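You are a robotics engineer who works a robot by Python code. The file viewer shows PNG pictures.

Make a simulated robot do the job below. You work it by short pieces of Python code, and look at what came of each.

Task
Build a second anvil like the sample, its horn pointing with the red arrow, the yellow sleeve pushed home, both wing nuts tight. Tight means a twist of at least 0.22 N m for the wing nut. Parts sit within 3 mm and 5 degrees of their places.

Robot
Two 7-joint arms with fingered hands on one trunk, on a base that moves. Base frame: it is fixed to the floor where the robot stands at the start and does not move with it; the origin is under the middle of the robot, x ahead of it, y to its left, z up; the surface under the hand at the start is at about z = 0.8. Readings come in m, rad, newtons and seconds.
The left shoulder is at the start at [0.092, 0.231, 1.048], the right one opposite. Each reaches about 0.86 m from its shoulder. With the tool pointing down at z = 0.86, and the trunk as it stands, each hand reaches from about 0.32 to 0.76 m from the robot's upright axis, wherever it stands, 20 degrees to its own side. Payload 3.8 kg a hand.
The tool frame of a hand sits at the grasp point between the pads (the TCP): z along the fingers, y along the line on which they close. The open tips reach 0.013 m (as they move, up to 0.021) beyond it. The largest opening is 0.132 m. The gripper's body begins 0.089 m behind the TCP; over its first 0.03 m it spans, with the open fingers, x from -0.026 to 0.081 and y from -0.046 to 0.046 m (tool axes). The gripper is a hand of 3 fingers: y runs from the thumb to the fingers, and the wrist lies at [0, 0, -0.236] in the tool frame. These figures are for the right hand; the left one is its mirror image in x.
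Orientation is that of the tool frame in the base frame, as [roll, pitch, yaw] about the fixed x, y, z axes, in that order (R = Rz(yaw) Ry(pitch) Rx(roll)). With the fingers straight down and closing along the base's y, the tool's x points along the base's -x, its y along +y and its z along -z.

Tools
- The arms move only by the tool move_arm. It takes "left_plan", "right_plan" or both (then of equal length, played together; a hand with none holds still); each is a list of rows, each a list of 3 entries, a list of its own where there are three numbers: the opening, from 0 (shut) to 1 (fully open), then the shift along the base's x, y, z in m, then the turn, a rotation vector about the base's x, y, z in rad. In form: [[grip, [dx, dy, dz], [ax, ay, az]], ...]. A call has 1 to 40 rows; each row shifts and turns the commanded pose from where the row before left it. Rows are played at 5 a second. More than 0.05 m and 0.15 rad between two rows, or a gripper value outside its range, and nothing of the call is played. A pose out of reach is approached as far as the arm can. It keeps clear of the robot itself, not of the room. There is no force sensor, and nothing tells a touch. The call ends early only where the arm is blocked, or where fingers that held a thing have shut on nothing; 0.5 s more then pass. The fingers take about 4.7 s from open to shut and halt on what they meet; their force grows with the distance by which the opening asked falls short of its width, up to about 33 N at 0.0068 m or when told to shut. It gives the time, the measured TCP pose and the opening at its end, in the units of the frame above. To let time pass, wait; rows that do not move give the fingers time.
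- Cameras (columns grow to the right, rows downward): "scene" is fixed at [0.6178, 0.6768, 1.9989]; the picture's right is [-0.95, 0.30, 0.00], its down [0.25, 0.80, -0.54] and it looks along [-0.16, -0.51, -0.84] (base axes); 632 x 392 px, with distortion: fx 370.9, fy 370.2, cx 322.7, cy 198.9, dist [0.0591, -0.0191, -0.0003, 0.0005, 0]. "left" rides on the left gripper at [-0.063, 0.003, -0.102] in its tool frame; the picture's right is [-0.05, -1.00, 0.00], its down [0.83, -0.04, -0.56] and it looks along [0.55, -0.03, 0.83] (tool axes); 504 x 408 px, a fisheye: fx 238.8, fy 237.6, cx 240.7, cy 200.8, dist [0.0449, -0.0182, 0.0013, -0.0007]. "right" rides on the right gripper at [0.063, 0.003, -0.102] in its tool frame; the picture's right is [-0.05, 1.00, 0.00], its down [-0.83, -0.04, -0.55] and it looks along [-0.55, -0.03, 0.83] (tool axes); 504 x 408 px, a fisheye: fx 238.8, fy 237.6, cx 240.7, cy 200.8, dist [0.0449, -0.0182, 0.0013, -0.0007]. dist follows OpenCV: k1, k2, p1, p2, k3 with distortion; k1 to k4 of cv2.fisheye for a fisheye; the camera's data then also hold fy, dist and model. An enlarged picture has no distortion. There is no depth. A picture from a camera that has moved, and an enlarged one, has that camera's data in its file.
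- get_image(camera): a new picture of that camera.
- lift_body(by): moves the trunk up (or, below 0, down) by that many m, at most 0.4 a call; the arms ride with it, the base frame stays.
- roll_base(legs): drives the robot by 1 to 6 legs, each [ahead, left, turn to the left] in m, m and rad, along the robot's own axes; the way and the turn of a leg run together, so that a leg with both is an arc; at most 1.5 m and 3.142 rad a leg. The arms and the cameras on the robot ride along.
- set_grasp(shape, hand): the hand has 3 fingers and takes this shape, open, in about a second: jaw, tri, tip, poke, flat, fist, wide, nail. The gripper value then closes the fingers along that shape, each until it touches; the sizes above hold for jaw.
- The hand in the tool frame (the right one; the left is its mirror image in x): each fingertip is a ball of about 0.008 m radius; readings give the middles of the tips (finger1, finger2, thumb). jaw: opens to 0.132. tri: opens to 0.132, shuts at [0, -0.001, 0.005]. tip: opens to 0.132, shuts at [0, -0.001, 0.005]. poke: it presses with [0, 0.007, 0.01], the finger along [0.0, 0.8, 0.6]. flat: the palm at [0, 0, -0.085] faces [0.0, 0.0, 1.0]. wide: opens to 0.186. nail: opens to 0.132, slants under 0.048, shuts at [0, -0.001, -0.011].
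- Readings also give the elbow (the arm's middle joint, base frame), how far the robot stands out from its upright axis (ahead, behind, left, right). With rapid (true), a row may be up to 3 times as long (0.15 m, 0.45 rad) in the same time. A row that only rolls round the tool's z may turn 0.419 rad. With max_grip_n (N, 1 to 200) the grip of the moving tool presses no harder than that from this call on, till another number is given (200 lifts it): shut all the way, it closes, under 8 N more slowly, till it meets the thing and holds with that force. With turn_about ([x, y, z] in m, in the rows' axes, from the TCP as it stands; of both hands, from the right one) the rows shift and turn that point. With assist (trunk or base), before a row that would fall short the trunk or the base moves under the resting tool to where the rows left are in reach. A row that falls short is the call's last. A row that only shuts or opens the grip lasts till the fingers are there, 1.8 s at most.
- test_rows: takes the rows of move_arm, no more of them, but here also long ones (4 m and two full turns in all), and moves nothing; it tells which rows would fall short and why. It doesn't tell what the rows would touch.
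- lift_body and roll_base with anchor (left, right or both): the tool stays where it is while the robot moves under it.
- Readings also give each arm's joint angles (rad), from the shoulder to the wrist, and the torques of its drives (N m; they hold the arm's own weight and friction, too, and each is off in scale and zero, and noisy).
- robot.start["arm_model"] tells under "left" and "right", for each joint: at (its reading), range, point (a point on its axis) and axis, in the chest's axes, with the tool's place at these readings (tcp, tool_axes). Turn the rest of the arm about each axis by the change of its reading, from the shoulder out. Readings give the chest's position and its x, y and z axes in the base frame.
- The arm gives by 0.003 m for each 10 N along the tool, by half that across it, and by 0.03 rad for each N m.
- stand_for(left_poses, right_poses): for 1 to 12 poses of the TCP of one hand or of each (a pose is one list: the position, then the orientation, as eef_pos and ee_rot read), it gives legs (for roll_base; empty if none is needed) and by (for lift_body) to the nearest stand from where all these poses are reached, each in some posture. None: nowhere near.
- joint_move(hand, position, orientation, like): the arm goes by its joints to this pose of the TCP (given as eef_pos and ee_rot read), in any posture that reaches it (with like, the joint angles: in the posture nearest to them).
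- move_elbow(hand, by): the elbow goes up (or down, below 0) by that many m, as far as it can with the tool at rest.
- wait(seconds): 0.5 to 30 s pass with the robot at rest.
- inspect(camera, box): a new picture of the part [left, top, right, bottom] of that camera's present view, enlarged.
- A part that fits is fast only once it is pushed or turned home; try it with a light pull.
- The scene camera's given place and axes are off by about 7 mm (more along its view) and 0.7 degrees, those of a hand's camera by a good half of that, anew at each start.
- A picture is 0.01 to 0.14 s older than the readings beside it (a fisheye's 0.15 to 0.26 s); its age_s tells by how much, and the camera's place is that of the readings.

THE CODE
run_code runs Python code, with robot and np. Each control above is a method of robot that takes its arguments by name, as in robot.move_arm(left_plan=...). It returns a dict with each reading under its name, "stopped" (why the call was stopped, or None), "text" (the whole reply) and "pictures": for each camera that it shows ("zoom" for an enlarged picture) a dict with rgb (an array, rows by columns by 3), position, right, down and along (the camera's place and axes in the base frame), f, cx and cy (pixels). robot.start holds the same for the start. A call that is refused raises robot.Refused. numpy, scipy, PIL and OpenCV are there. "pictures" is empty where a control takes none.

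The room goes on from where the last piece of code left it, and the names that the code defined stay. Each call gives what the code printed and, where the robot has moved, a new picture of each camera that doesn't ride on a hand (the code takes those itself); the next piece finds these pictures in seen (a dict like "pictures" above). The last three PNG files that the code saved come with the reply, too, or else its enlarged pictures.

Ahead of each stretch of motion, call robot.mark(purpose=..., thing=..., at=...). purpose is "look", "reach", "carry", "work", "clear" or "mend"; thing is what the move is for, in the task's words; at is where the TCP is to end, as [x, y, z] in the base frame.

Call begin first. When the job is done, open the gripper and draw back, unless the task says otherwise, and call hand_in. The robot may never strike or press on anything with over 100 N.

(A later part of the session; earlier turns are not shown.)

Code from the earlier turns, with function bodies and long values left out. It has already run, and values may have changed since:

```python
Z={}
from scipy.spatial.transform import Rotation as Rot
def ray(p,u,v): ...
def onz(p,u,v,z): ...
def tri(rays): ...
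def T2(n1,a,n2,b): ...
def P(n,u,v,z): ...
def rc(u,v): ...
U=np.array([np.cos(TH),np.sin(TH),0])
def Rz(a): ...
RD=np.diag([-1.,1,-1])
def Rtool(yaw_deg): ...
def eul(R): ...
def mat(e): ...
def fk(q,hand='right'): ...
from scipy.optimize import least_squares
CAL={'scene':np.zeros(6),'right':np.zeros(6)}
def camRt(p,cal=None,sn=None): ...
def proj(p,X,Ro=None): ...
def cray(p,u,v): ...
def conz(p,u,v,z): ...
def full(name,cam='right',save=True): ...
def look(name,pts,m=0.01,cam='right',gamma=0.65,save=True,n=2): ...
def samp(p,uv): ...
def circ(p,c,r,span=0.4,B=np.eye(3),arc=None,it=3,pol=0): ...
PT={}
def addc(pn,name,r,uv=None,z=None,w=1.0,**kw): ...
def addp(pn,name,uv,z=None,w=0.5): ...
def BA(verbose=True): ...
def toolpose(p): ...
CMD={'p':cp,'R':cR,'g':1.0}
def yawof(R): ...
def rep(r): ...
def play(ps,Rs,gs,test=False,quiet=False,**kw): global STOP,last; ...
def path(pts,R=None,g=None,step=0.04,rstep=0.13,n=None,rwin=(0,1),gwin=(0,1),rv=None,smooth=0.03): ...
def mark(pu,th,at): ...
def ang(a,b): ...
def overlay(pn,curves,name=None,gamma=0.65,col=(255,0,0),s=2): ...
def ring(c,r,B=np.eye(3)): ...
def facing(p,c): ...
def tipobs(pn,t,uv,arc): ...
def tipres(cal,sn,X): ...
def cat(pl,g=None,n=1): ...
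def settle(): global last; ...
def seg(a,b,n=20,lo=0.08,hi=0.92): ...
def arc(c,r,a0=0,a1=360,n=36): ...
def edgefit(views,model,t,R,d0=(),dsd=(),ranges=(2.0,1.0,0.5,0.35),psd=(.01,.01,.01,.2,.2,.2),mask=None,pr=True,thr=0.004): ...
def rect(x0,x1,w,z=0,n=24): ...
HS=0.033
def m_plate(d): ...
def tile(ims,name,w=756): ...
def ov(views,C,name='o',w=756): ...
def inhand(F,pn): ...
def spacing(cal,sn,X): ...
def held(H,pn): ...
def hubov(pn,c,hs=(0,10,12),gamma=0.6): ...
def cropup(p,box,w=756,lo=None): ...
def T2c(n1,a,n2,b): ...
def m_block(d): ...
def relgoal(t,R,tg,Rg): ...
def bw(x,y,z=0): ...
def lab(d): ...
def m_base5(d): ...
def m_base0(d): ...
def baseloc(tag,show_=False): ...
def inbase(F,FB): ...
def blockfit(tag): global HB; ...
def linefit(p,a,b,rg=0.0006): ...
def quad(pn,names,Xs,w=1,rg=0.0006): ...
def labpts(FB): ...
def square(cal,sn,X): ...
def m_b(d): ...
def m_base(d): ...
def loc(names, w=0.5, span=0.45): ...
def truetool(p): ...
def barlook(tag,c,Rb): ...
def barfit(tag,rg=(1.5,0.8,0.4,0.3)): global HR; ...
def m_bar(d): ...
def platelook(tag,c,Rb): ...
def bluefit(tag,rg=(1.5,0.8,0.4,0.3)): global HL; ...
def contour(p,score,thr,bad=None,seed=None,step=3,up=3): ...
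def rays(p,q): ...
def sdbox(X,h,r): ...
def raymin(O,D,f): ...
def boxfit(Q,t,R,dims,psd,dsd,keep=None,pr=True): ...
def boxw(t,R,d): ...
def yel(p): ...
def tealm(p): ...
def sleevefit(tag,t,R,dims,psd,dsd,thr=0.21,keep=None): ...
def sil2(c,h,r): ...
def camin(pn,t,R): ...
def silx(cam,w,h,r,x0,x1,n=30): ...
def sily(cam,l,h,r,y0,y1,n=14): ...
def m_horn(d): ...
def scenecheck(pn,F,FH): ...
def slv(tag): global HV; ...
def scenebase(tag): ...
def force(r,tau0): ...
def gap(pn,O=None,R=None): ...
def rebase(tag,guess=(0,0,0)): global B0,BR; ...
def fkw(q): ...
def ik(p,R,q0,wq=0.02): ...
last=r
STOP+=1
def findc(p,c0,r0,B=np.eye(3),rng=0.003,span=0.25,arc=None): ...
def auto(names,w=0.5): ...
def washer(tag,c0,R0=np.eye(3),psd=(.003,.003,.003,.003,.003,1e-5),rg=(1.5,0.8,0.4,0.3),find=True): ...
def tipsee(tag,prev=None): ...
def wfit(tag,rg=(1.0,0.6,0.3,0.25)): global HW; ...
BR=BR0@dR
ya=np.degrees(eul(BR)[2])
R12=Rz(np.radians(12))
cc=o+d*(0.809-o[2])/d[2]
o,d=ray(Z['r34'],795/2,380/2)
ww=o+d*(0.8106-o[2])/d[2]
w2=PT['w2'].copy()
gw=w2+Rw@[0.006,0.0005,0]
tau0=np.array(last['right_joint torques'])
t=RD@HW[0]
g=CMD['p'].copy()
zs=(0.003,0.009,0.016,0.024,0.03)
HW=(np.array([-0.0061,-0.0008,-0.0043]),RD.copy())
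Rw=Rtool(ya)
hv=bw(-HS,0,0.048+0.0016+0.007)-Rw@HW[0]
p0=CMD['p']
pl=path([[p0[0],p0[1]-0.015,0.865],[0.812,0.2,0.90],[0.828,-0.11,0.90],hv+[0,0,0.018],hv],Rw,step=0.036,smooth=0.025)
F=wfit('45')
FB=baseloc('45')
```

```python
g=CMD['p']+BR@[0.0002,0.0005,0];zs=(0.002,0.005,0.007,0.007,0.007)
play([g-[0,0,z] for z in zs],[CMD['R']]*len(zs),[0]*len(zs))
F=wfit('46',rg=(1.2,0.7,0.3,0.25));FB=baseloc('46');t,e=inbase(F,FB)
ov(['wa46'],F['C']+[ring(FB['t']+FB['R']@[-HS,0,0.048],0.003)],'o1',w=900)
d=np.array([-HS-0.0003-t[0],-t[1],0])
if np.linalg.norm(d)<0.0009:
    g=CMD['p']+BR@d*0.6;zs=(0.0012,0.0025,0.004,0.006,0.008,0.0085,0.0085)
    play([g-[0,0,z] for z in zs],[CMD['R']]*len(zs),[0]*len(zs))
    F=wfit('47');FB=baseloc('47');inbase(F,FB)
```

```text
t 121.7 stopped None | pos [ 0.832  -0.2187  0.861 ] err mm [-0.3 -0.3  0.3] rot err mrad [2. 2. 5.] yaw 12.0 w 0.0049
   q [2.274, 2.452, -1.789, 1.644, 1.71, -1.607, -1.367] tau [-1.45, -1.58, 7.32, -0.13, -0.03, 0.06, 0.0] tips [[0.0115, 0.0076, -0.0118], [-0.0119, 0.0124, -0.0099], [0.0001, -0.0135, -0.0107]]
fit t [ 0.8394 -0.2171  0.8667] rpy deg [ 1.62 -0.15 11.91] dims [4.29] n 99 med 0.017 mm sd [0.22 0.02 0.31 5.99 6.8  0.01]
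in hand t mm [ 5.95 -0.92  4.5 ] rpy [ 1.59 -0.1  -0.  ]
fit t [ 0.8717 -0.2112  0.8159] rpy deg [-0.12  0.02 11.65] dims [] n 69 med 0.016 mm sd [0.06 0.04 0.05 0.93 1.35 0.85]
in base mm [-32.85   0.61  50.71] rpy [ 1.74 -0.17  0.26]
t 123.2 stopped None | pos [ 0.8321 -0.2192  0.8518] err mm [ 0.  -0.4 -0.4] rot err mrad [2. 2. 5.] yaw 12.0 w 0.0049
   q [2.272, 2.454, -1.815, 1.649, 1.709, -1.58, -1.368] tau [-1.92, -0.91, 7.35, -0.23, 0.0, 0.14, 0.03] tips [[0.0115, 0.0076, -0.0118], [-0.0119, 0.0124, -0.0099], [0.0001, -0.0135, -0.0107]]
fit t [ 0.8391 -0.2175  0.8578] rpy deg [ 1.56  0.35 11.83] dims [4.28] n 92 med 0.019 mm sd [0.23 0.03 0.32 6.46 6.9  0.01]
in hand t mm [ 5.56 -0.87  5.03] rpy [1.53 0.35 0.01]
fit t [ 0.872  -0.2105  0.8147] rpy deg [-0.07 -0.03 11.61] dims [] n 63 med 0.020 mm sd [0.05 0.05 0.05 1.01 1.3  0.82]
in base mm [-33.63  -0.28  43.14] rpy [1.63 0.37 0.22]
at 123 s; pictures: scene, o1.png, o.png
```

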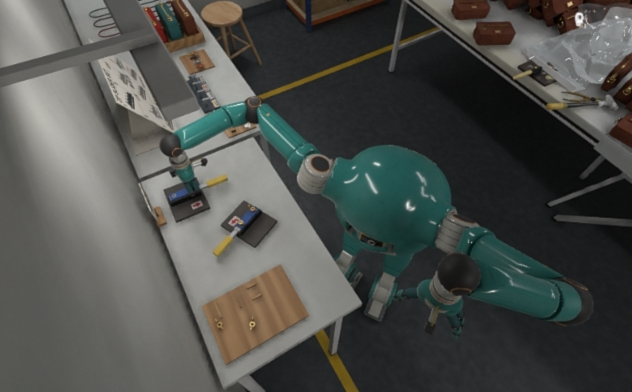

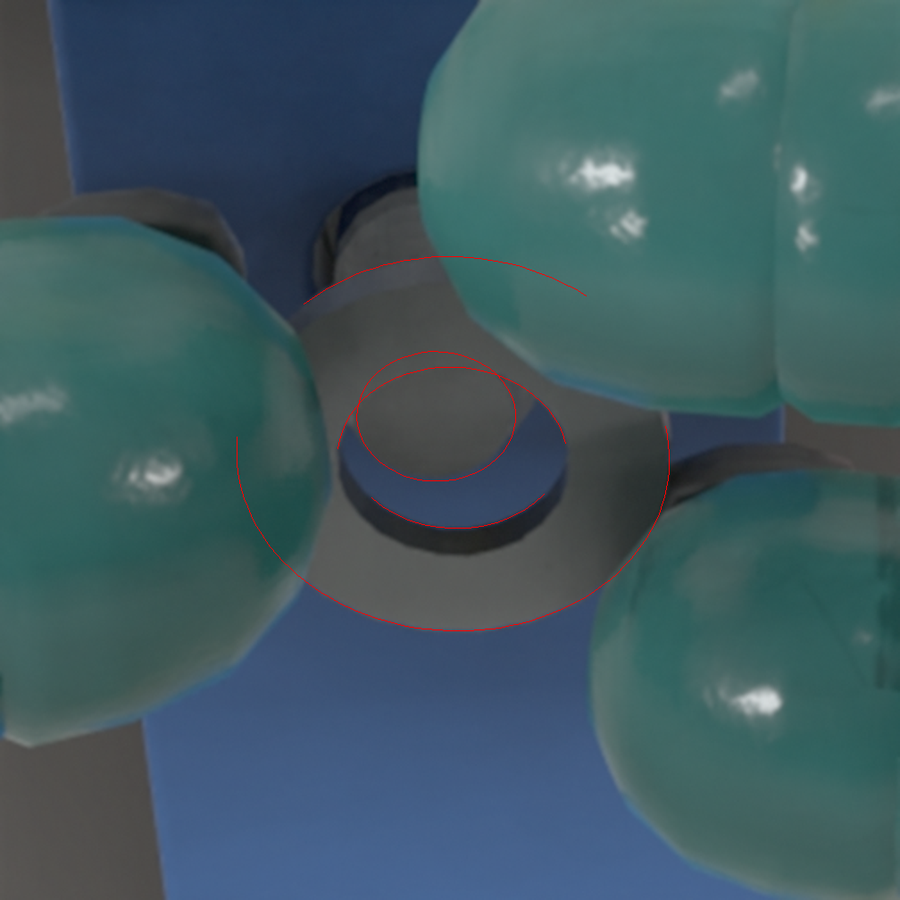

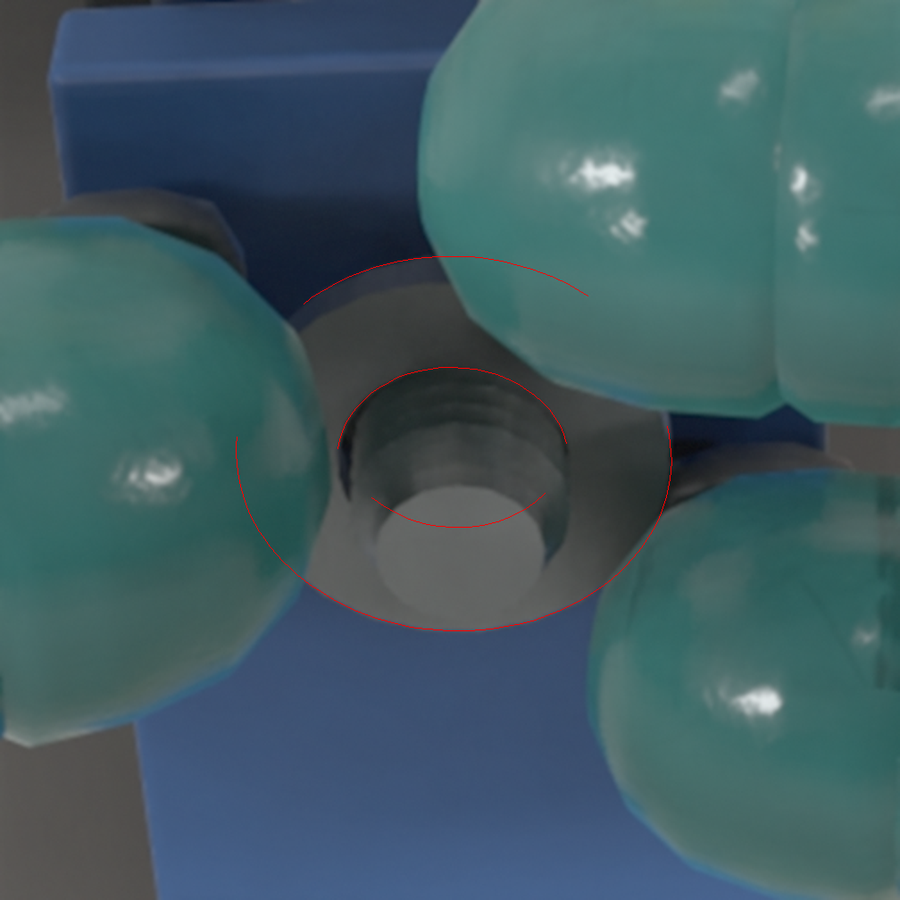

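```python
p0=CMD['p'].copy()
mark('clear','second washer',[p0[0],p0[1],0.89])
play([p0],[CMD['R']],[0.16],quiet=True)
look('wd2',bw(-HS,0,0.042),0.015)
for a,b in [((447,158),(835,210)),((581,485),(150,290)),((670,611),(148,597))]:
    X,e=tri([cray(Z['sign'],a[0]/2,a[1]/2),cray(Z['rcard'],*rc(*b))]);print('sign rel far stud',BR.T@(X-bw(HS,0,0)),X[2],e[0])
# wing outline
p=Z['nm33'];c=PT['m2'];a=conz(p,400/2,468/2,c[2]);b=conz(p,660/2,580/2,c[2]);wd=np.arctan2(*(b-a)[1::-1]);Rn=Rz(wd);print(np.degrees(wd),Rn.T@(camRt(p)[1]-c))
for uv in [(438,381),(322,352),(136,380),(105,448),(246,491),(403,443),(712,506),(798,562),(862,692),(706,690),(670,565)]:
    o,d=cray(p,uv[0]/2,uv[1]/2);o=Rn.T@(o-c);d=Rn.T@d;print(uv,np.round((o+d*(0.0015-o[1])/d[1])*1e3,1))
# knuckles: pin heads lie on the planes x=+0.011 (thumb), x=+0.022 (finger 1)
for pn,w,uvs in [('r8',38,[(211,491),(171,500),(770,424),(813,440)]),('r10',18,[(243,483),(203,492),(738,418),(781,432)]),('r2',57,[(189,497),(150,510),(803,431),(845,446)]),('r33','nail25',[(186,499),(147,512),(812,433),(853,448)])]:
    p=Z[pn];tp,tR=toolpose(p);R,o=camRt(p,CAL,{});out=[]
    for (u,v),x in zip(uvs,[0.011,0.011,0.022,0.022]):
        d=R@(p['_R'].T@ray(p,u/2,v/2)[1]);ot=tR.T@(o-tp);d=tR.T@d;out.append(np.round((ot+d*(x-ot[0])/d[0])*1e3,1))
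    print(w,out)
```

```text
sign rel far stud [ 0.0794 -0.0374  0.126 ] 0.9410022609394494 0.00027150447495328096
sign rel far stud [0.0744 0.0927 0.1271] 0.9420681213006331 0.0003451703413604015
sign rel far stud [0.075  0.0921 0.0566] 0.8715755065607981 0.0004251119131873414
70.99222304151856 [0.0106 0.0777 0.1217]
(438, 381) [-7.9  1.5 -7.9]
(322, 352) [-13.7   1.5  -5.7]
(136, 380) [-19.8   1.5   4.3]
(105, 448) [-18.6   1.5  11. ]
(246, 491) [-12.2   1.5   9.7]
(403, 443) [-7.4  1.5 -0.4]
(712, 506) [ 8.5  1.5 -7.5]
(798, 562) [14.2  1.5 -5.6]
(862, 692) [19.9  1.5  4.4]
(706, 690) [12.2  1.5 10.1]
(670, 565) [7.8 1.5 0.2]
38 [array([ 11. , -52.5, -46.7]), array([ 11. , -60.9, -49.6]), array([ 22. ,  49.2, -46.9]), array([ 22. ,  55.3, -52. ])]
18 [array([ 11. , -46.1, -44.3]), array([ 11. , -54.2, -47. ]), array([ 22. ,  43.8, -44.6]), array([ 22. ,  50.2, -49.3])]
57 [array([ 11. , -56.9, -48.6]), array([ 11. , -64.7, -52.7]), array([ 22. ,  54.7, -49.5]), array([ 22. ,  61. , -54.4])]
nail25 [array([ 11. , -57.3, -49.2]), array([ 11. , -65.1, -53.3]), array([ 22. ,  56.2, -50.2]), array([ 22. ,  62.4, -55.1])]
at 125 s; pictures: scene, wd2.png
```

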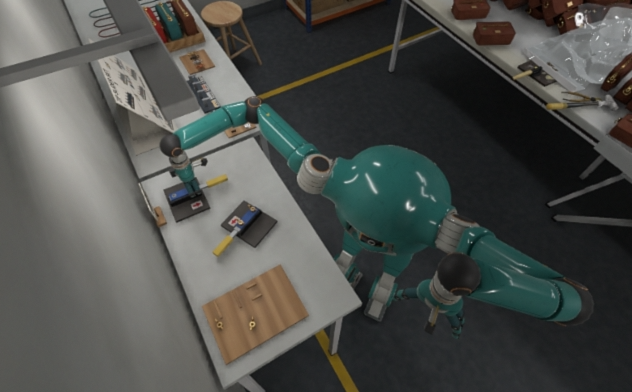

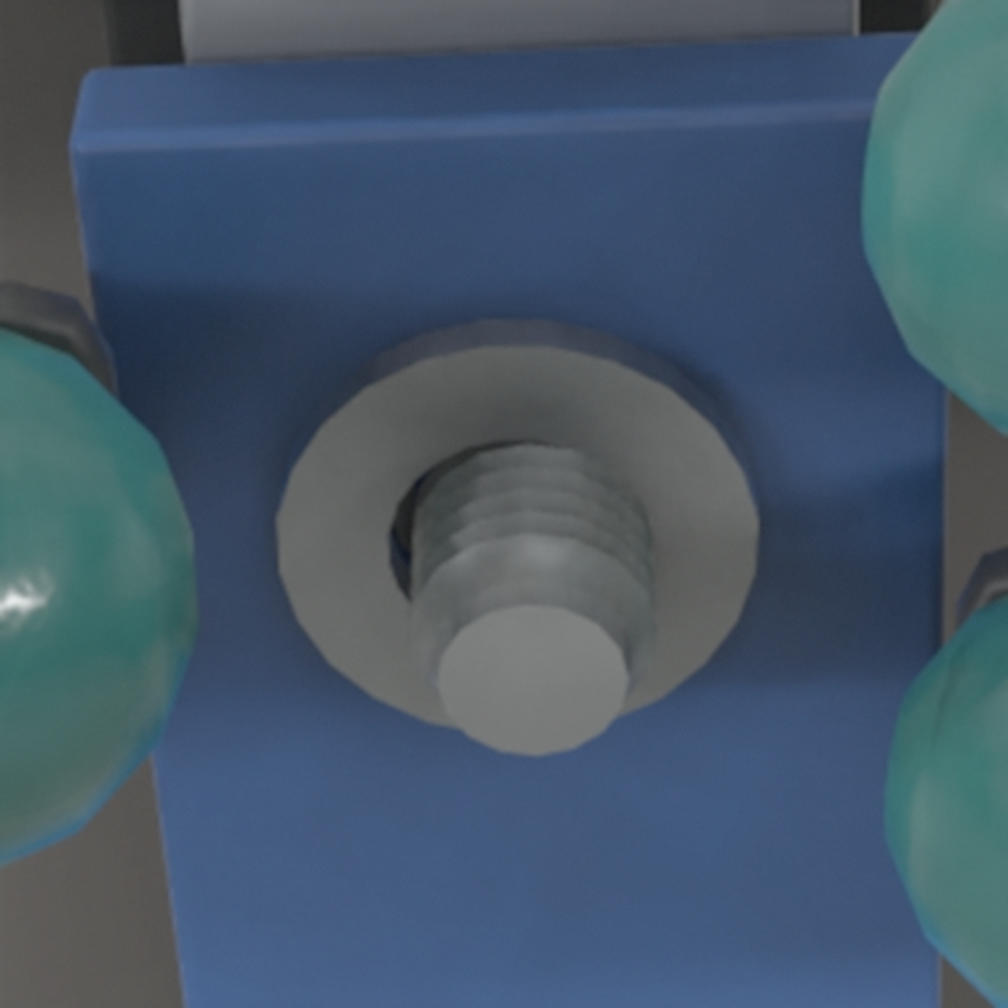

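```python
for pn,w,uvs in [('r8',38,[(327,405),(294,412),(668,343),(703,349)]),('r10',18,[(369,403),(335,410),(629,342),(663,347)]),('r2',57,[(297,406),(264,415),(710,346),(744,353)])]:
    p=Z[pn];tp,tR=toolpose(p);R,o=camRt(p,CAL,{});out=[]
    for (u,v),x in zip(uvs,[0.0098,0.0093,0.0208,0.0203]):
        d=R@(p['_R'].T@ray(p,u/2,v/2)[1]);ot=tR.T@(o-tp);d=tR.T@d;out.append(np.round((ot+d*(x-ot[0])/d[0])*1e3,1))
    print(w,out)
look('nuts48',[PT['n1'],PT['m2']],0.025,cam='scene')
for n in ['n1','m2']: print(n,PT[n],findc(Z['nuts48'],PT[n],0.0042)[2:])
a=conz(Z['t3'],180/2,20/2,PT['n1'][2]+0.011);b=conz(Z['t3'],296/2,172/2,PT['n1'][2]+0.011);print('n1 wings',np.degrees(np.arctan2(*(b-a)[1::-1])))
```

```text
38 [array([  9.8, -36.6, -16.3]), array([  9.3, -44.7, -17.9]), array([ 20.8,  41.2, -14. ]), array([ 20.3,  48.9, -16.3])]
18 [array([  9.8, -26.4, -16.2]), array([  9.3, -34.3, -17.8]), array([ 20.8,  32.4, -13.1]), array([ 20.3,  39.8, -14.9])]
57 [array([  9.8, -44.3, -16.1]), array([  9.3, -52.4, -18.6]), array([ 20.8,  50.7, -15.9]), array([ 20.3,  58.3, -18.5])]
n1 [0.82   0.2939 0.8193] (array([0.82  , 0.2939, 0.8193]), np.float64(0.00424459882758395), 0.019097177527598996)
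m2 [0.7241 0.3225 0.8193] (array([0.7241, 0.3227, 0.8193]), np.float64(0.004214900065245523), 0.023853279170482633)
n1 wings 115.73886868637325
at 125 s; pictures: nuts48.png
```

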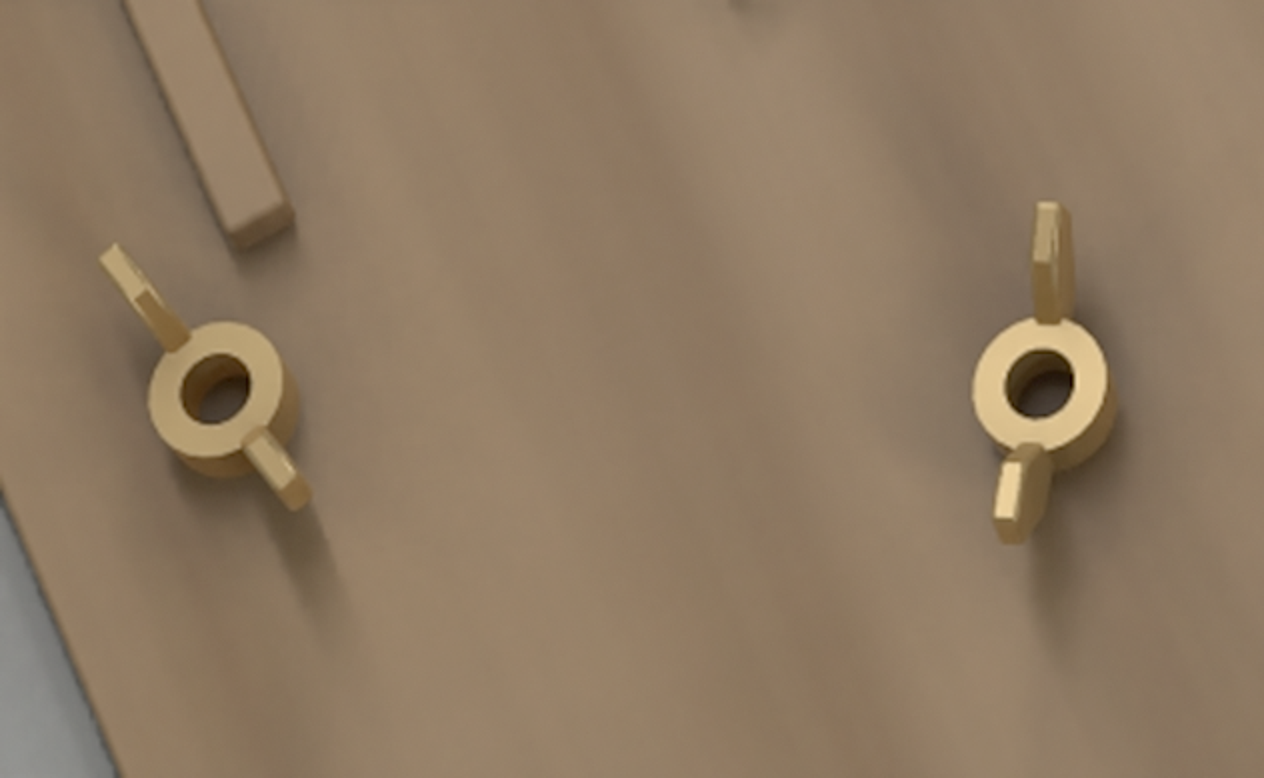

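```python
p0=CMD['p'].copy()
play(*path([[p0[0],p0[1],0.88],[p0[0]-0.003,p0[1]+0.03,0.905]],step=0.022,smooth=0.015),quiet=True)
r=robot.set_grasp(shape='jaw',hand='right');CMD['g']=1.0;last=r;STOP+=1
yn=-64.3;Rn=Rtool(yn);gn=PT['n1']+Rn@[0,-0.003,0];gn[2]=0.8236
mark('reach','first wing nut',gn)
pl=path([[0.825,-0.1,0.915],[0.815,0.2,0.905],[gn[0],gn[1],0.875],[gn[0],gn[1],0.85]],Rn,0.27,step=0.04,rwin=(0.0,0.92),gwin=(0,0.05),smooth=0.025)
play(*pl,test=True)
play(*cat(pl,n=3),max_grip_n=200);full('r49')
WING=np.array([(7.9,-7.8),(14,-5.6),(19.9,4.4),(18.6,11),(12.2,9.9),(7.7,0)])*1e-3
def nutwire(t,R):
    C=[arc([0,0,0],0.008),arc([0,0,0],0.00425),arc([0,0,-0.01],0.008)]
    for s in(-1,1):
        for y in(-.0015,.0015):C.append(np.array([[s*a,y,b] for a,b in WING]))
    return [c@R.T+t for c in C]
look('n49',PT['n1'],0.022,save=False);overlay('n49',nutwire(PT['n1'],Rz(np.radians(yn))))
```

```text
15 rows every row is in reach
right fingertips at the last pose, as now bent (base frame): [[0.877, 0.334, 0.845], [0.888, 0.313, 0.845], [0.751, 0.261, 0.845]]
t 130.6 stopped None | pos [0.8173 0.2925 0.8504] err mm [ 0.  -0.1  0.4] rot err mrad [ 1. -1.  4.] yaw -64.1 w 0.036
   q [2.208, 1.248, -1.642, 1.422, 1.847, -1.454, 0.922] tau [15.21, 4.26, 7.64, -1.24, 0.03, 0.1, -0.03] tips [[0.0117, 0.026, 0.0052], [-0.0125, 0.0247, 0.0046], [0.0004, -0.0264, 0.0038]]
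at 131 s; pictures: scene, r49.png, n49.png
```

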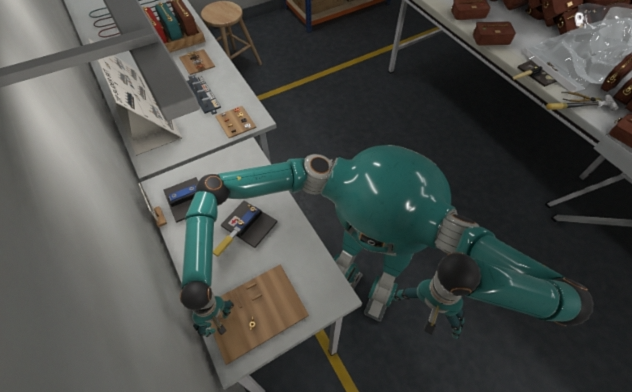

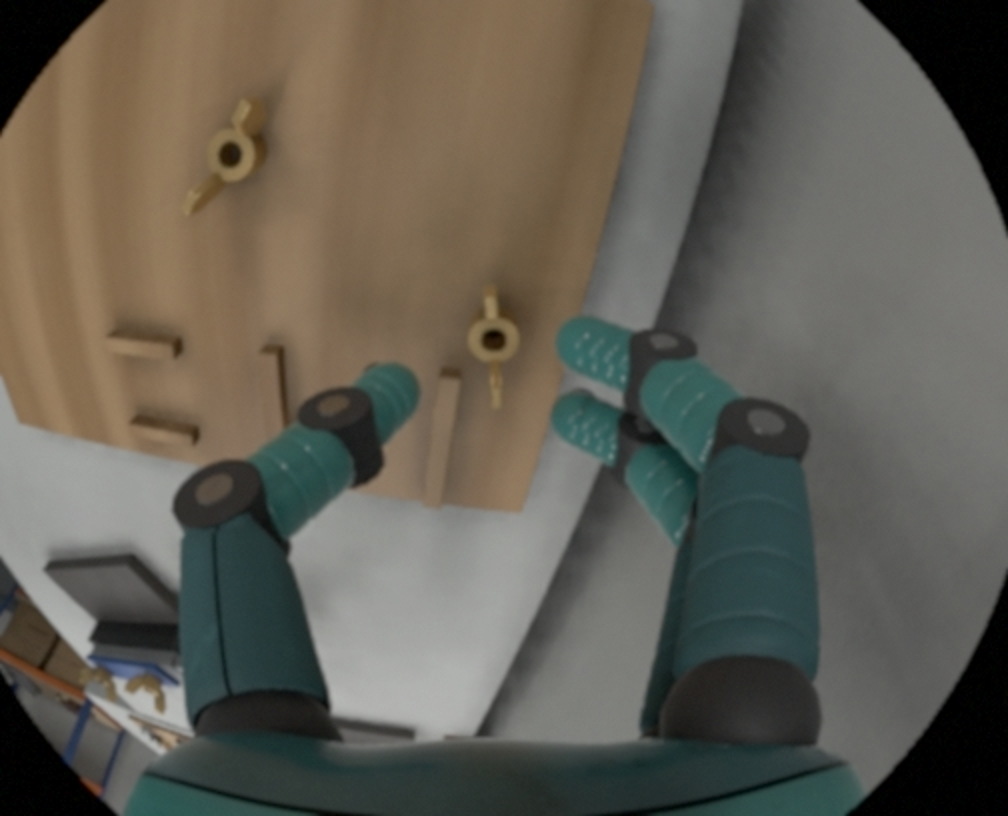

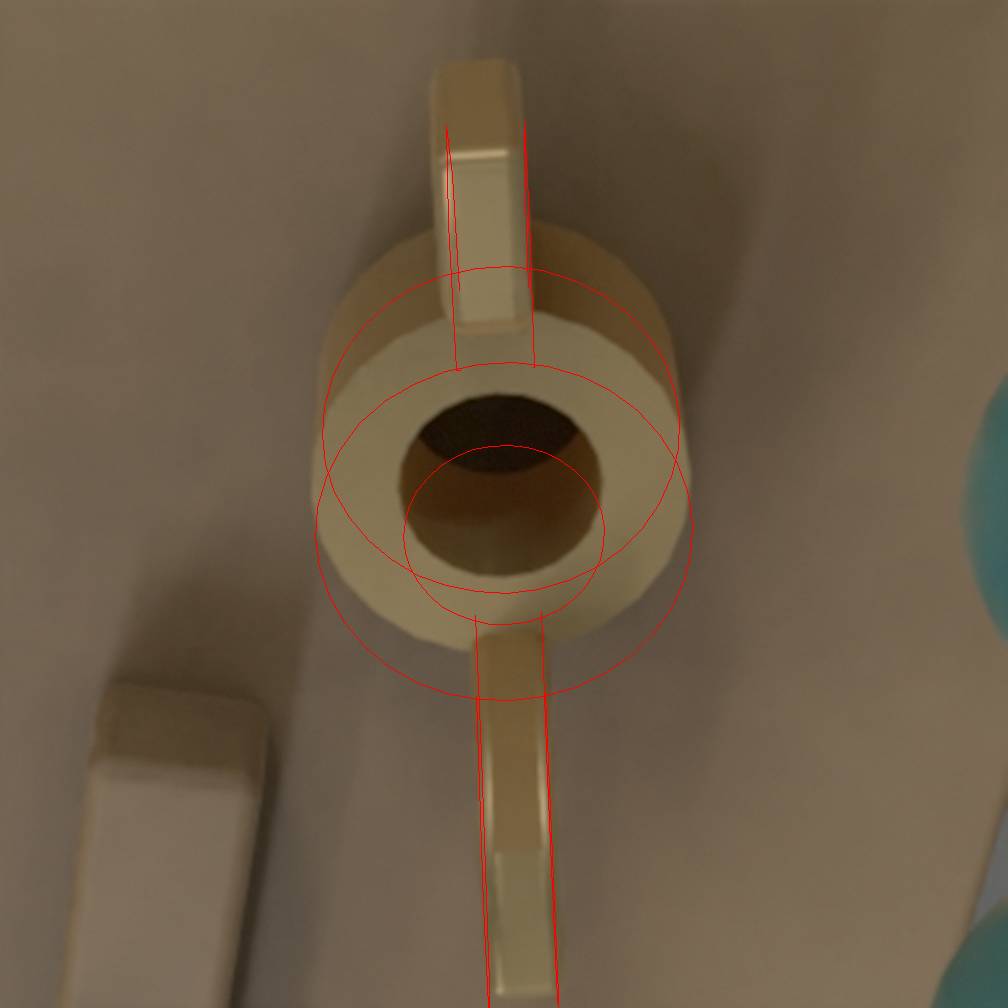

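```python
def m_nut(d,inner=True):
    C=[arc([0,0,0],0.008,20,160,24),arc([0,0,0],0.008,200,340,24),arc([0,0,0],d[0],n=48),arc([0,0,-0.01],0.008,110,160,10),arc([0,0,-0.01],0.008,200,250,10)]
    if inner:C.append(arc([0,0,-0.01],d[0],-35,35,10))
    for y in(-d[1],d[1]):C+=[seg([0.0122,y,0.0099],[0.0186,y,0.011],8),seg([-0.0186,y,0.0105],[-0.0199,y,0.0044],8)]
    return C
def nutfit(tag,c,R,psd=(.003,.003,.003,.003,.003,.1),find=True,rg=(0.8,0.5,0.3,0.25),inner=True):
    global HN
    pn='nu'+tag;p=look(pn,[c+R@[s*0.018,0,0.008] for s in(-1,1)],0.006,save=False,n=3)
    if find: s,q,c,r,e=findc(p,c,0.00425,span=0.3,B=R)
    F=edgefit([pn],lambda d:m_nut(d,inner),c,R,[0.00427,0.0016],[.00005,.0002],ranges=rg,psd=psd);ov([pn],F['C'],w=900);HN=inhand(F,pn);return F
F=nutfit('49',PT['n1'],Rz(np.radians(yn)))
t=RD@HN[0];Ry=Rz(np.radians(yn))
g=CMD['p']+Ry@[t[0],t[1]-0.003,t[2]+0.0046];print(g)
play(*cat(path([g],g=0.24,step=0.009),n=2))
full('r50',save=False);tp,tR=toolpose(Z['r50']);F=nutfit('50',tp+tR@[0,0.003,0.0046],tR@RD)
```

```text
fit t [0.819  0.2956 0.8185] rpy deg [  0.05   0.06 -64.65] dims [4.27 1.41] n 154 med 0.018 mm sd [0.08 0.01 0.17 1.44 1.96 1.09]
in hand t mm [ -0.53   2.28 -31.32] rpy [-0.03  0.08 -0.56]
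[0.8164 0.2928 0.8233]
t 132.1 stopped None | pos [0.8171 0.2927 0.823 ] err mm [ 0.7 -0.1 -0.3] rot err mrad [ 1. -1.  6.] yaw -64.0 w 0.0306
   q [2.159, 1.239, -1.646, 1.435, 1.824, -1.403, 0.93] tau [15.62, 4.27, 7.26, -1.32, 0.09, 0.09, -0.02] tips [[0.0117, 0.0243, 0.0062], [-0.0117, 0.0227, 0.0063], [0.0, -0.0252, 0.0044]]
fit t [0.8199 0.2943 0.8197] rpy deg [  0.01  -0.13 -63.81] dims [4.27 1.18] n 156 med 0.018 mm sd [0.08 0.01 0.14 1.48 1.95 1.15]
in hand t mm [-0.17  2.35 -3.94] rpy [0.   0.02 0.22]
at 132 s; pictures: scene, o.png
```

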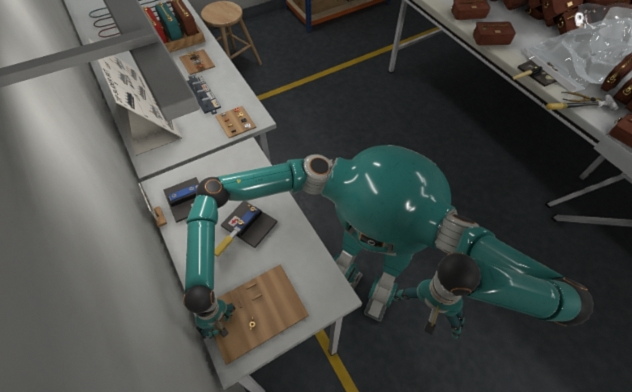

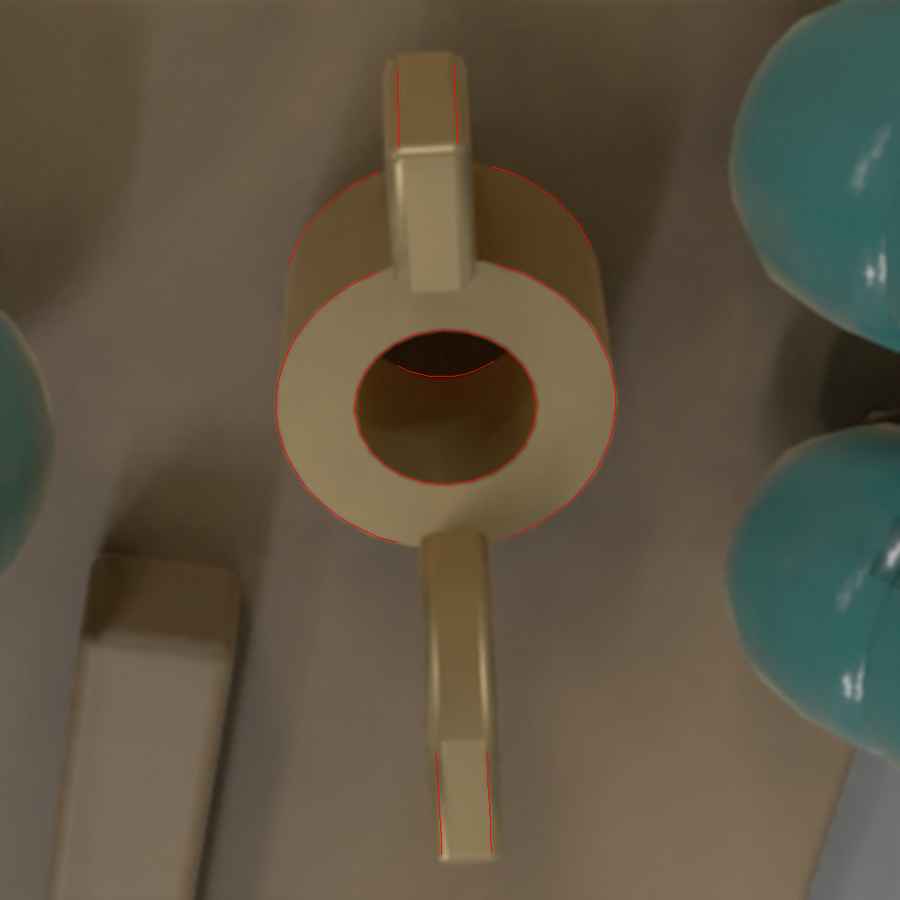

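```python
play([CMD['p']],[CMD['R']],[0.0],max_grip_n=10)
def nheld(tag,**kw):
    full('r'+tag,save=False);c,R=held(HN,'r'+tag);kw.setdefault('psd',(.003,.003,.003,.1,.1,.1));return nutfit(tag,c,R,**kw)
F=nheld('51');ov(['nu51'],F['C'],'o1',w=900)
e=np.degrees(eul(RD@HN[1]))
if abs(e[0])<5 and abs(e[1])<5:
    mark('carry','first wing nut',bw(HS,-0.003,0.061))
    g=CMD['p'].copy();zs=(0.003,0.009,0.018,0.028,0.034)
    play([g+[0,0,z] for z in zs],[CMD['R']]*len(zs),[0]*len(zs));F=nheld('52')
```

```text
t 134.0 stopped None | pos [0.8171 0.2926 0.8235] err mm [ 0.7 -0.2  0.2] rot err mrad [ 1. -1.  4.] yaw -64.1 w 0.0062
   q [2.159, 1.239, -1.644, 1.435, 1.824, -1.405, 0.93] tau [15.39, 3.95, 6.84, -0.82, -0.09, 0.12, -0.01] tips [[0.0121, 0.0089, 0.0051], [-0.0119, 0.0118, 0.0051], [0.0003, -0.0122, 0.0044]]
fit t [0.8203 0.2936 0.8201] rpy deg [  1.59   1.98 -67.09] dims [4.27 1.67] n 111 med 0.022 mm sd [0.14 0.01 0.23 2.61 3.24 2.06]
in hand t mm [ 0.54  2.51 -4.08] rpy [ 1.58  2.12 -3.04]
t 135.5 stopped stopped in row 5 (right hand): the held thing left the tool; the commanded pose is now the measured one | pos [0.8171 0.2938 0.8589] err mm [0.7 1.  1.6] rot err mrad [ 2. -1.  4.] yaw -64.1 w 0.0
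   q [2.204, 1.25, -1.614, 1.421, 1.841, -1.478, 0.923] tau [15.28, 3.13, 7.05, -1.28, 0.01, 0.1, 0.08] tips [[0.0124, 0.0051, 0.0046], [-0.0126, 0.0058, 0.0059], [0.0003, -0.0054, 0.0039]]
clock: 135.5
left_eef_pos: [0.3053, 0.5071, 1.1343]
left_ee_rot: [-3.141, 0.0, -2.387]
left_width: 0.132
left_shape: jaw
left_fingertips: [[-0.0118, 0.0739, 0.0048], [0.0126, 0.0738, 0.0049], [0.0005, -0.0755, 0.0038]]
left_joint angles: [2.848, 1.438, -1.447, 1.808, -0.822, 2.011, -0.433]
left_joint torques: [8.43, -3.02, 4.88, -3.09, -0.09, -0.08, 0.0]
left_elbow: [0.057, 0.5862, 1.2255]
right_eef_pos: [0.8171, 0.2938, 0.8589]
right_ee_rot: [3.14, -0.002, 2.023]
right_width: 0.0
right_shape: jaw
right_fingertips: [[0.0124, 0.0051, 0.0046], [-0.0126, 0.0058, 0.0059], [0.0003, -0.0054, 0.0039]]
right_joint angles: [2.204, 1.25, -1.614, 1.421, 1.841, -1.478, 0.923]
right_joint torques: [15.28, 3.13, 7.05, -1.28, 0.01, 0.1, 0.08]
right_elbow: [0.7309, 0.0062, 1.1102]
right joints allow a turn about the tool's z of: [2.094, -3.84]
trunk travel left (down, up): [-0.328, 0.153]
robot x, y, heading: [0.1857, 0.0855, 0.756]
stands out: [0.654, 0.283, 0.519, 0.506]
chest position: [0.2225, 0.1197, 1.028]
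chest axes: [[0.6258, 0.5895, -0.5108], [-0.6857, 0.7279, 0.0], [0.3718, 0.3502, 0.8597]]
stopped in row 5 (right hand): the held thing left the tool; the commanded pose is now the measured one
fit t [0.8163 0.2929 0.855 ] rpy deg [  2.53   4.53 -68.13] dims [4.26 1.56] n 33 med 0.074 mm sd [ 0.48  0.04  0.7   6.88 31.24 11.44]
in hand t mm [-1.16 -1.08 -2.7 ] rpy [ 2.35  4.56 -4.12]
at 136 s; pictures: scene, o1.png, o.png
```

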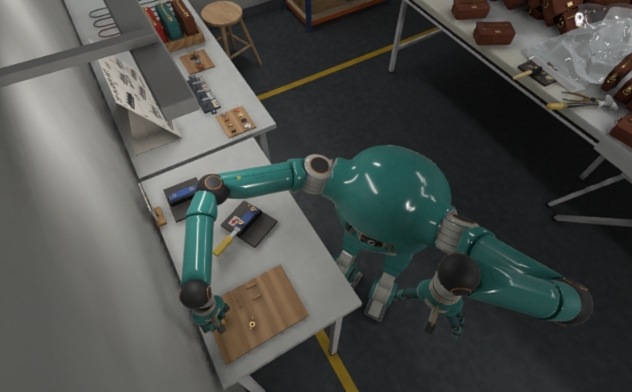

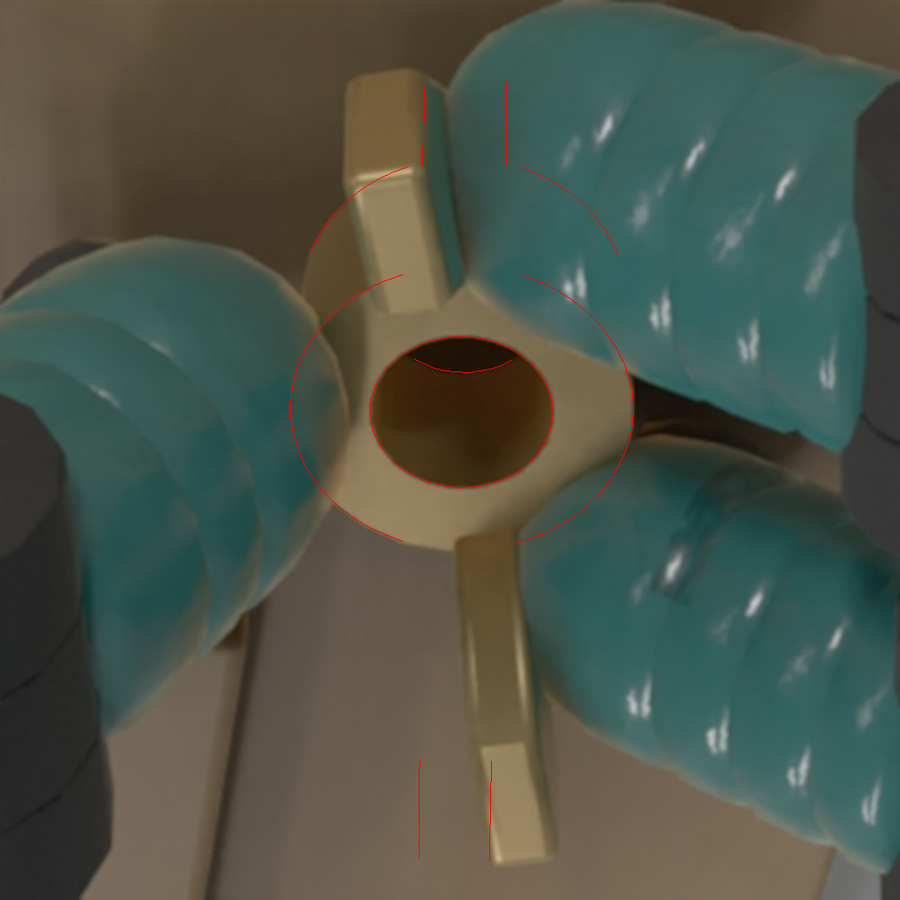

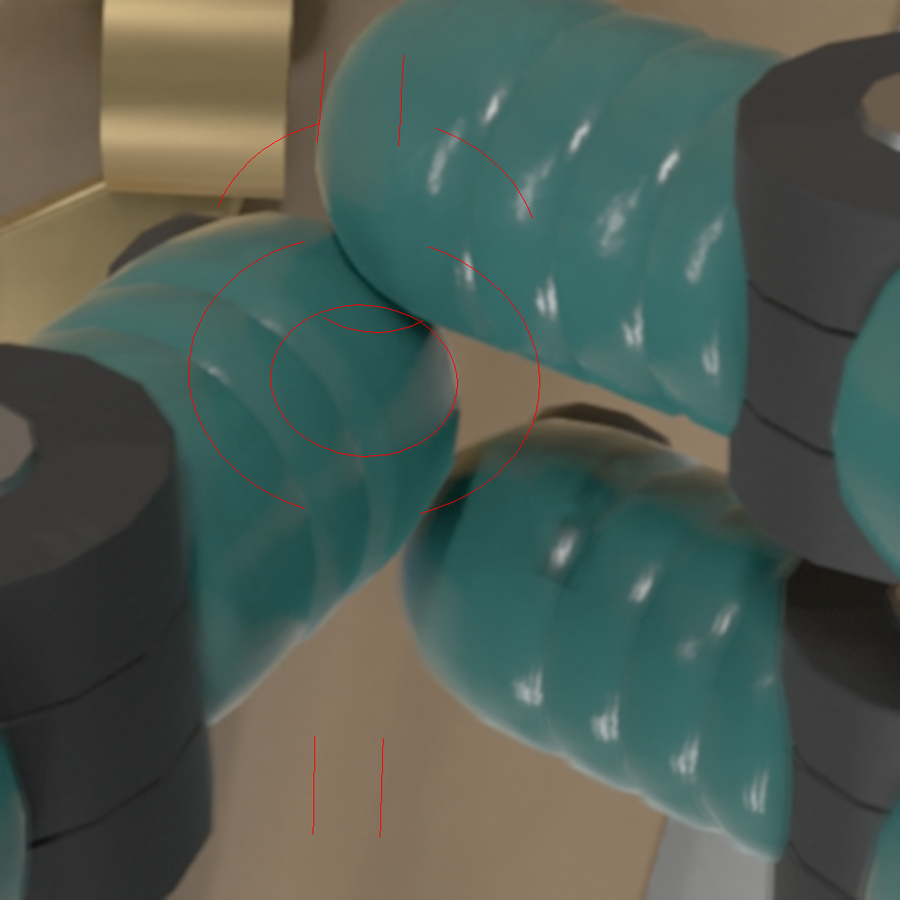

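```python
full('r52b');tp,tR=toolpose(Z['r52b']);print(tp,CMD['p'])
look('n52',PT['n1']+Ry@[0,-0.005,-0.003],0.03)
look('sc52',PT['n1'],0.04,cam='scene')
```

```text
[0.8178 0.2923 0.8578] [0.8164 0.2928 0.8573]
at 136 s; pictures: r52b.png, n52.png, sc52.png
```

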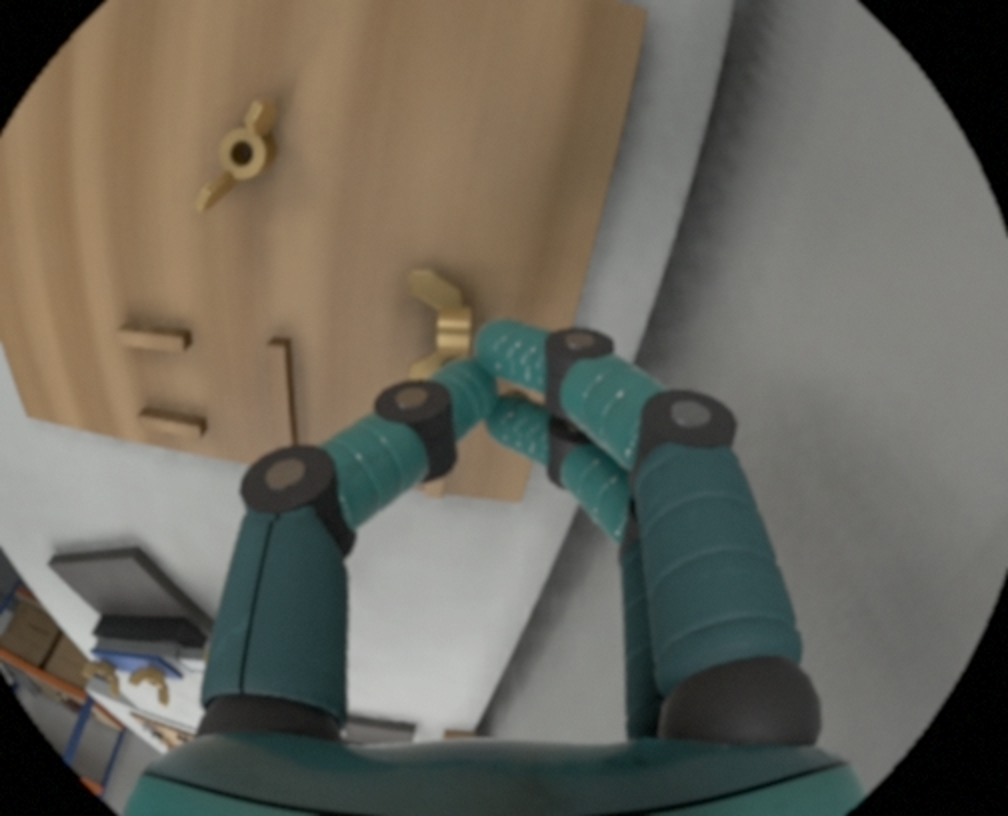

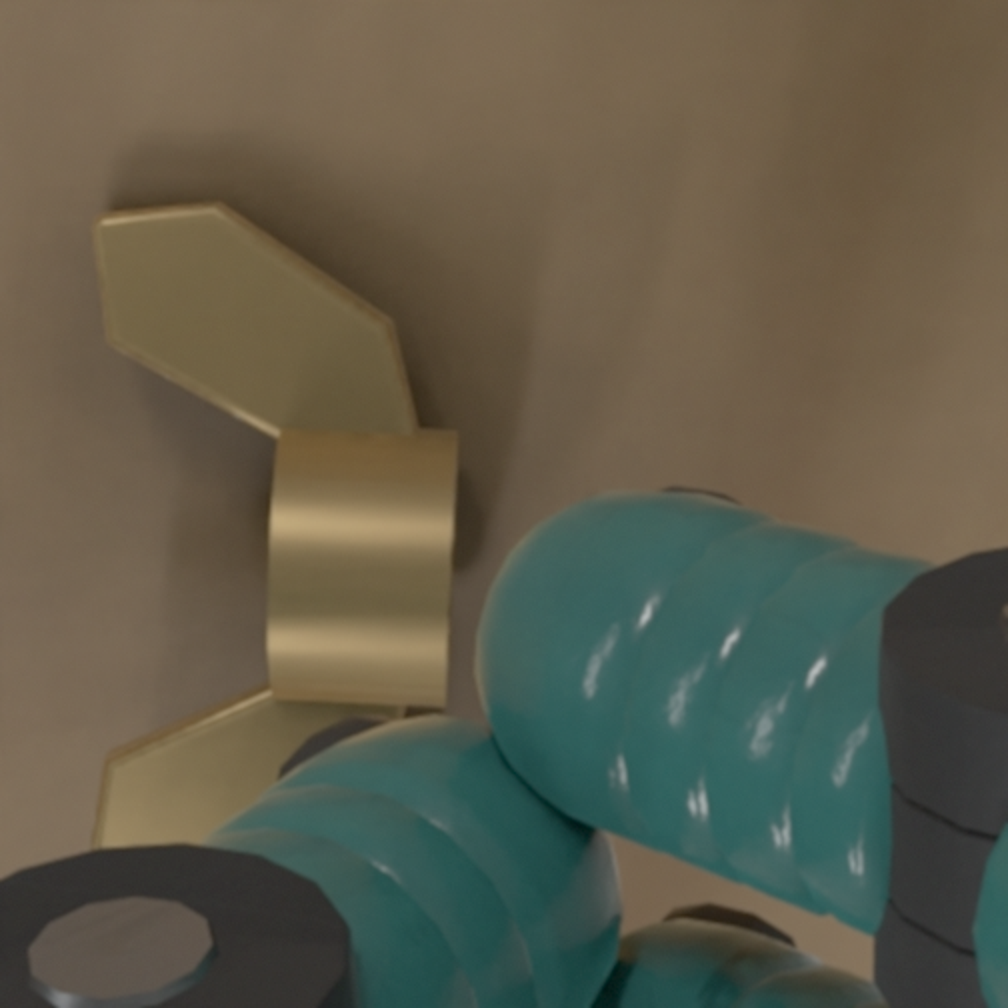

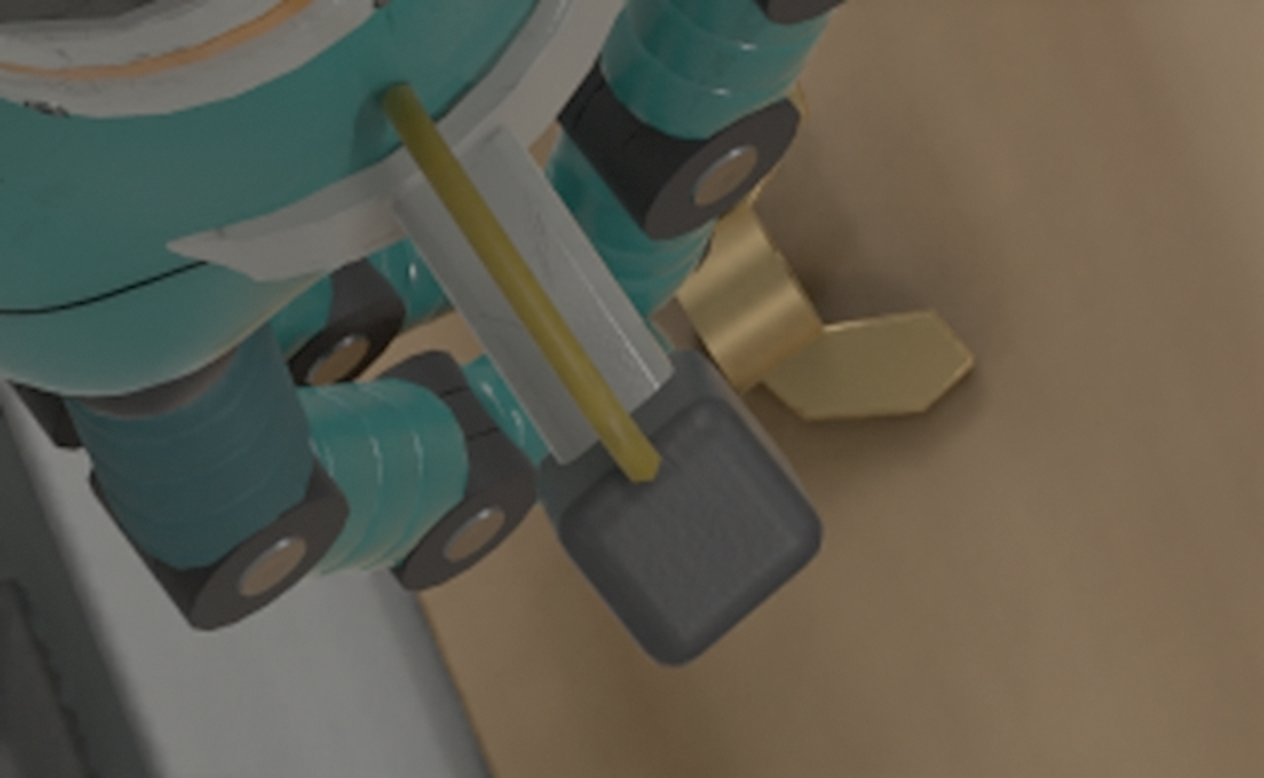

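```python
CMD['p']=(tp+np.array(last['right_eef_pos'])+CMD['p'])/3;CMD['R']=tR
WP={k_:np.array([-a,0.0012,b]) for k_,(a,b) in enumerate(WING)};WP[15]=np.array([WING[5][0],0.0012,0]);WP[14]=np.array([WING[4][0],0.0012,WING[4][1]])
ob=[('n52',1,(392,322)),('n52',2,(218,205)),('n52',3,(95,222)),('n52',4,(108,340)),('n52',5,(277,437)),('n52',15,(272,693)),('n52',14,(106,755)),
    ('sc52',1,(808,419)),('sc52',2,(928,410)),('sc52',3,(972,357)),('sc52',4,(932,311)),('sc52',5,(823,324))]
R0=Ry@np.array([[1,0,0],[0,0,1],[0,-1,0]],float).T;t0=PT['n1']+Ry@[0,-0.017,-0.002]
def rr(x):
    R=R0@Rot.from_rotvec(x[3:6]).as_matrix()
    return np.r_[np.concatenate([proj(Z[pn],t0+x[:3]+R@WP[k_]+(x[6:9] if pn=='n52' else 0))-np.array(uv)/2 for pn,k_,uv in ob]),x[6:9]/0.001]
s=least_squares(rr,np.zeros(9),x_scale=1e-3);NR=R0@Rot.from_rotvec(s.x[3:6]).as_matrix();Nt=t0+s.x[:3];print(Nt,s.x[6:9]*1e3,np.round(s.fun,1));print(Ry.T@NR)
def m_ly(d):
    W=[np.array([-a,0.0012,b]) for a,b in WING];W2=[np.array([a,0.0012,b]) for a,b in WING]
    return [seg(W[i],W[i+1],10) for i in range(5)]+[seg(W2[4],W2[5],10),seg(W2[3],W2[4],8),arc([0,0,0],0.008,25,175,30),arc([0,0,-0.01],0.008,25,175,30)]
FN=edgefit(['n52'],m_ly,Nt+s.x[6:9],NR,psd=(.001,.001,.001,.05,.05,.05),ranges=(0.6,0.4,0.3));print(Ry.T@FN['R'])
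W=np.vstack(nutwire(FN['t'],FN['R']));print('lowest',W[:,2].min(),[np.round(c[:,2].min(),4) for c in nutwire(FN['t'],FN['R'])])
overlay('n52',nutwire(FN['t'],FN['R']));overlay('sc52',nutwire(Nt,NR))
for uv in [(510,292),(550,312),(595,334)]: print('wall foot u',onz(Z['r1'],uv[0]/2,uv[1]/2,0)@U)
for uv in [(705,229),(745,227)]: print('wall foot u',onz(Z['r2'],uv[0]/2,uv[1]/2,0)@U)
print('table edge u',onz(Z['r49'],600/2,480/2,0.805)@U,'tray edge',onz(Z['r49'],570/2,340/2,0.809)@U,'nut',Nt@U)
print('rail',[Ry.T@(conz(Z['nu50'],u*504/900,v*504/900,0.8177)-Nt) for u,v in [(85,643),(232,660)]])
```

```text
[0.8029 0.2867 0.817 ] [ 0.5781 -0.5598  0.1341] [-1.7  2.2 -2.   0.3 -0.7 -0.4  1.6 -0.1  3.6 -2.6  0.6  0.  -1.4  0.6 -0.2 -1.9 -2.4 -1.4  0.8  0.6  0.4 -0.2  1.2  2.9  0.6 -0.6  0.1]
[[ 0.9679 -0.2135 -0.1324]
 [-0.1235  0.0545 -0.9908]
 [ 0.2188  0.9754  0.0264]]
fit t [0.8034 0.2868 0.8185] rpy deg [ 90.61 -13.89 -70.66] dims [] n 128 med 0.072 mm sd [ 0.05  0.22  0.02  4.11  1.39 12.01]
[[ 0.9648 -0.2397 -0.1082]
 [-0.1075  0.0161 -0.9941]
 [ 0.24    0.9707 -0.0103]]
lowest 0.8105235574442509 [np.float64(0.8105), np.float64(0.8143), np.float64(0.8106), np.float64(0.8122), np.float64(0.8152), np.float64(0.8189), np.float64(0.8218)]
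wall foot u 0.9269460905969514
wall foot u 0.927142076845314
wall foot u 0.9239985120248245
wall foot u 0.9409060361982167
wall foot u 0.945062164080757
table edge u 0.9250926752249854 tray edge 0.8928184170328143 nut 0.846971383152626
rail [array([ 0.015 , -0.0003,  0.0007]), array([0.0165, 0.0071, 0.0007])]
at 136 s; pictures: n52.png, sc52.png
```

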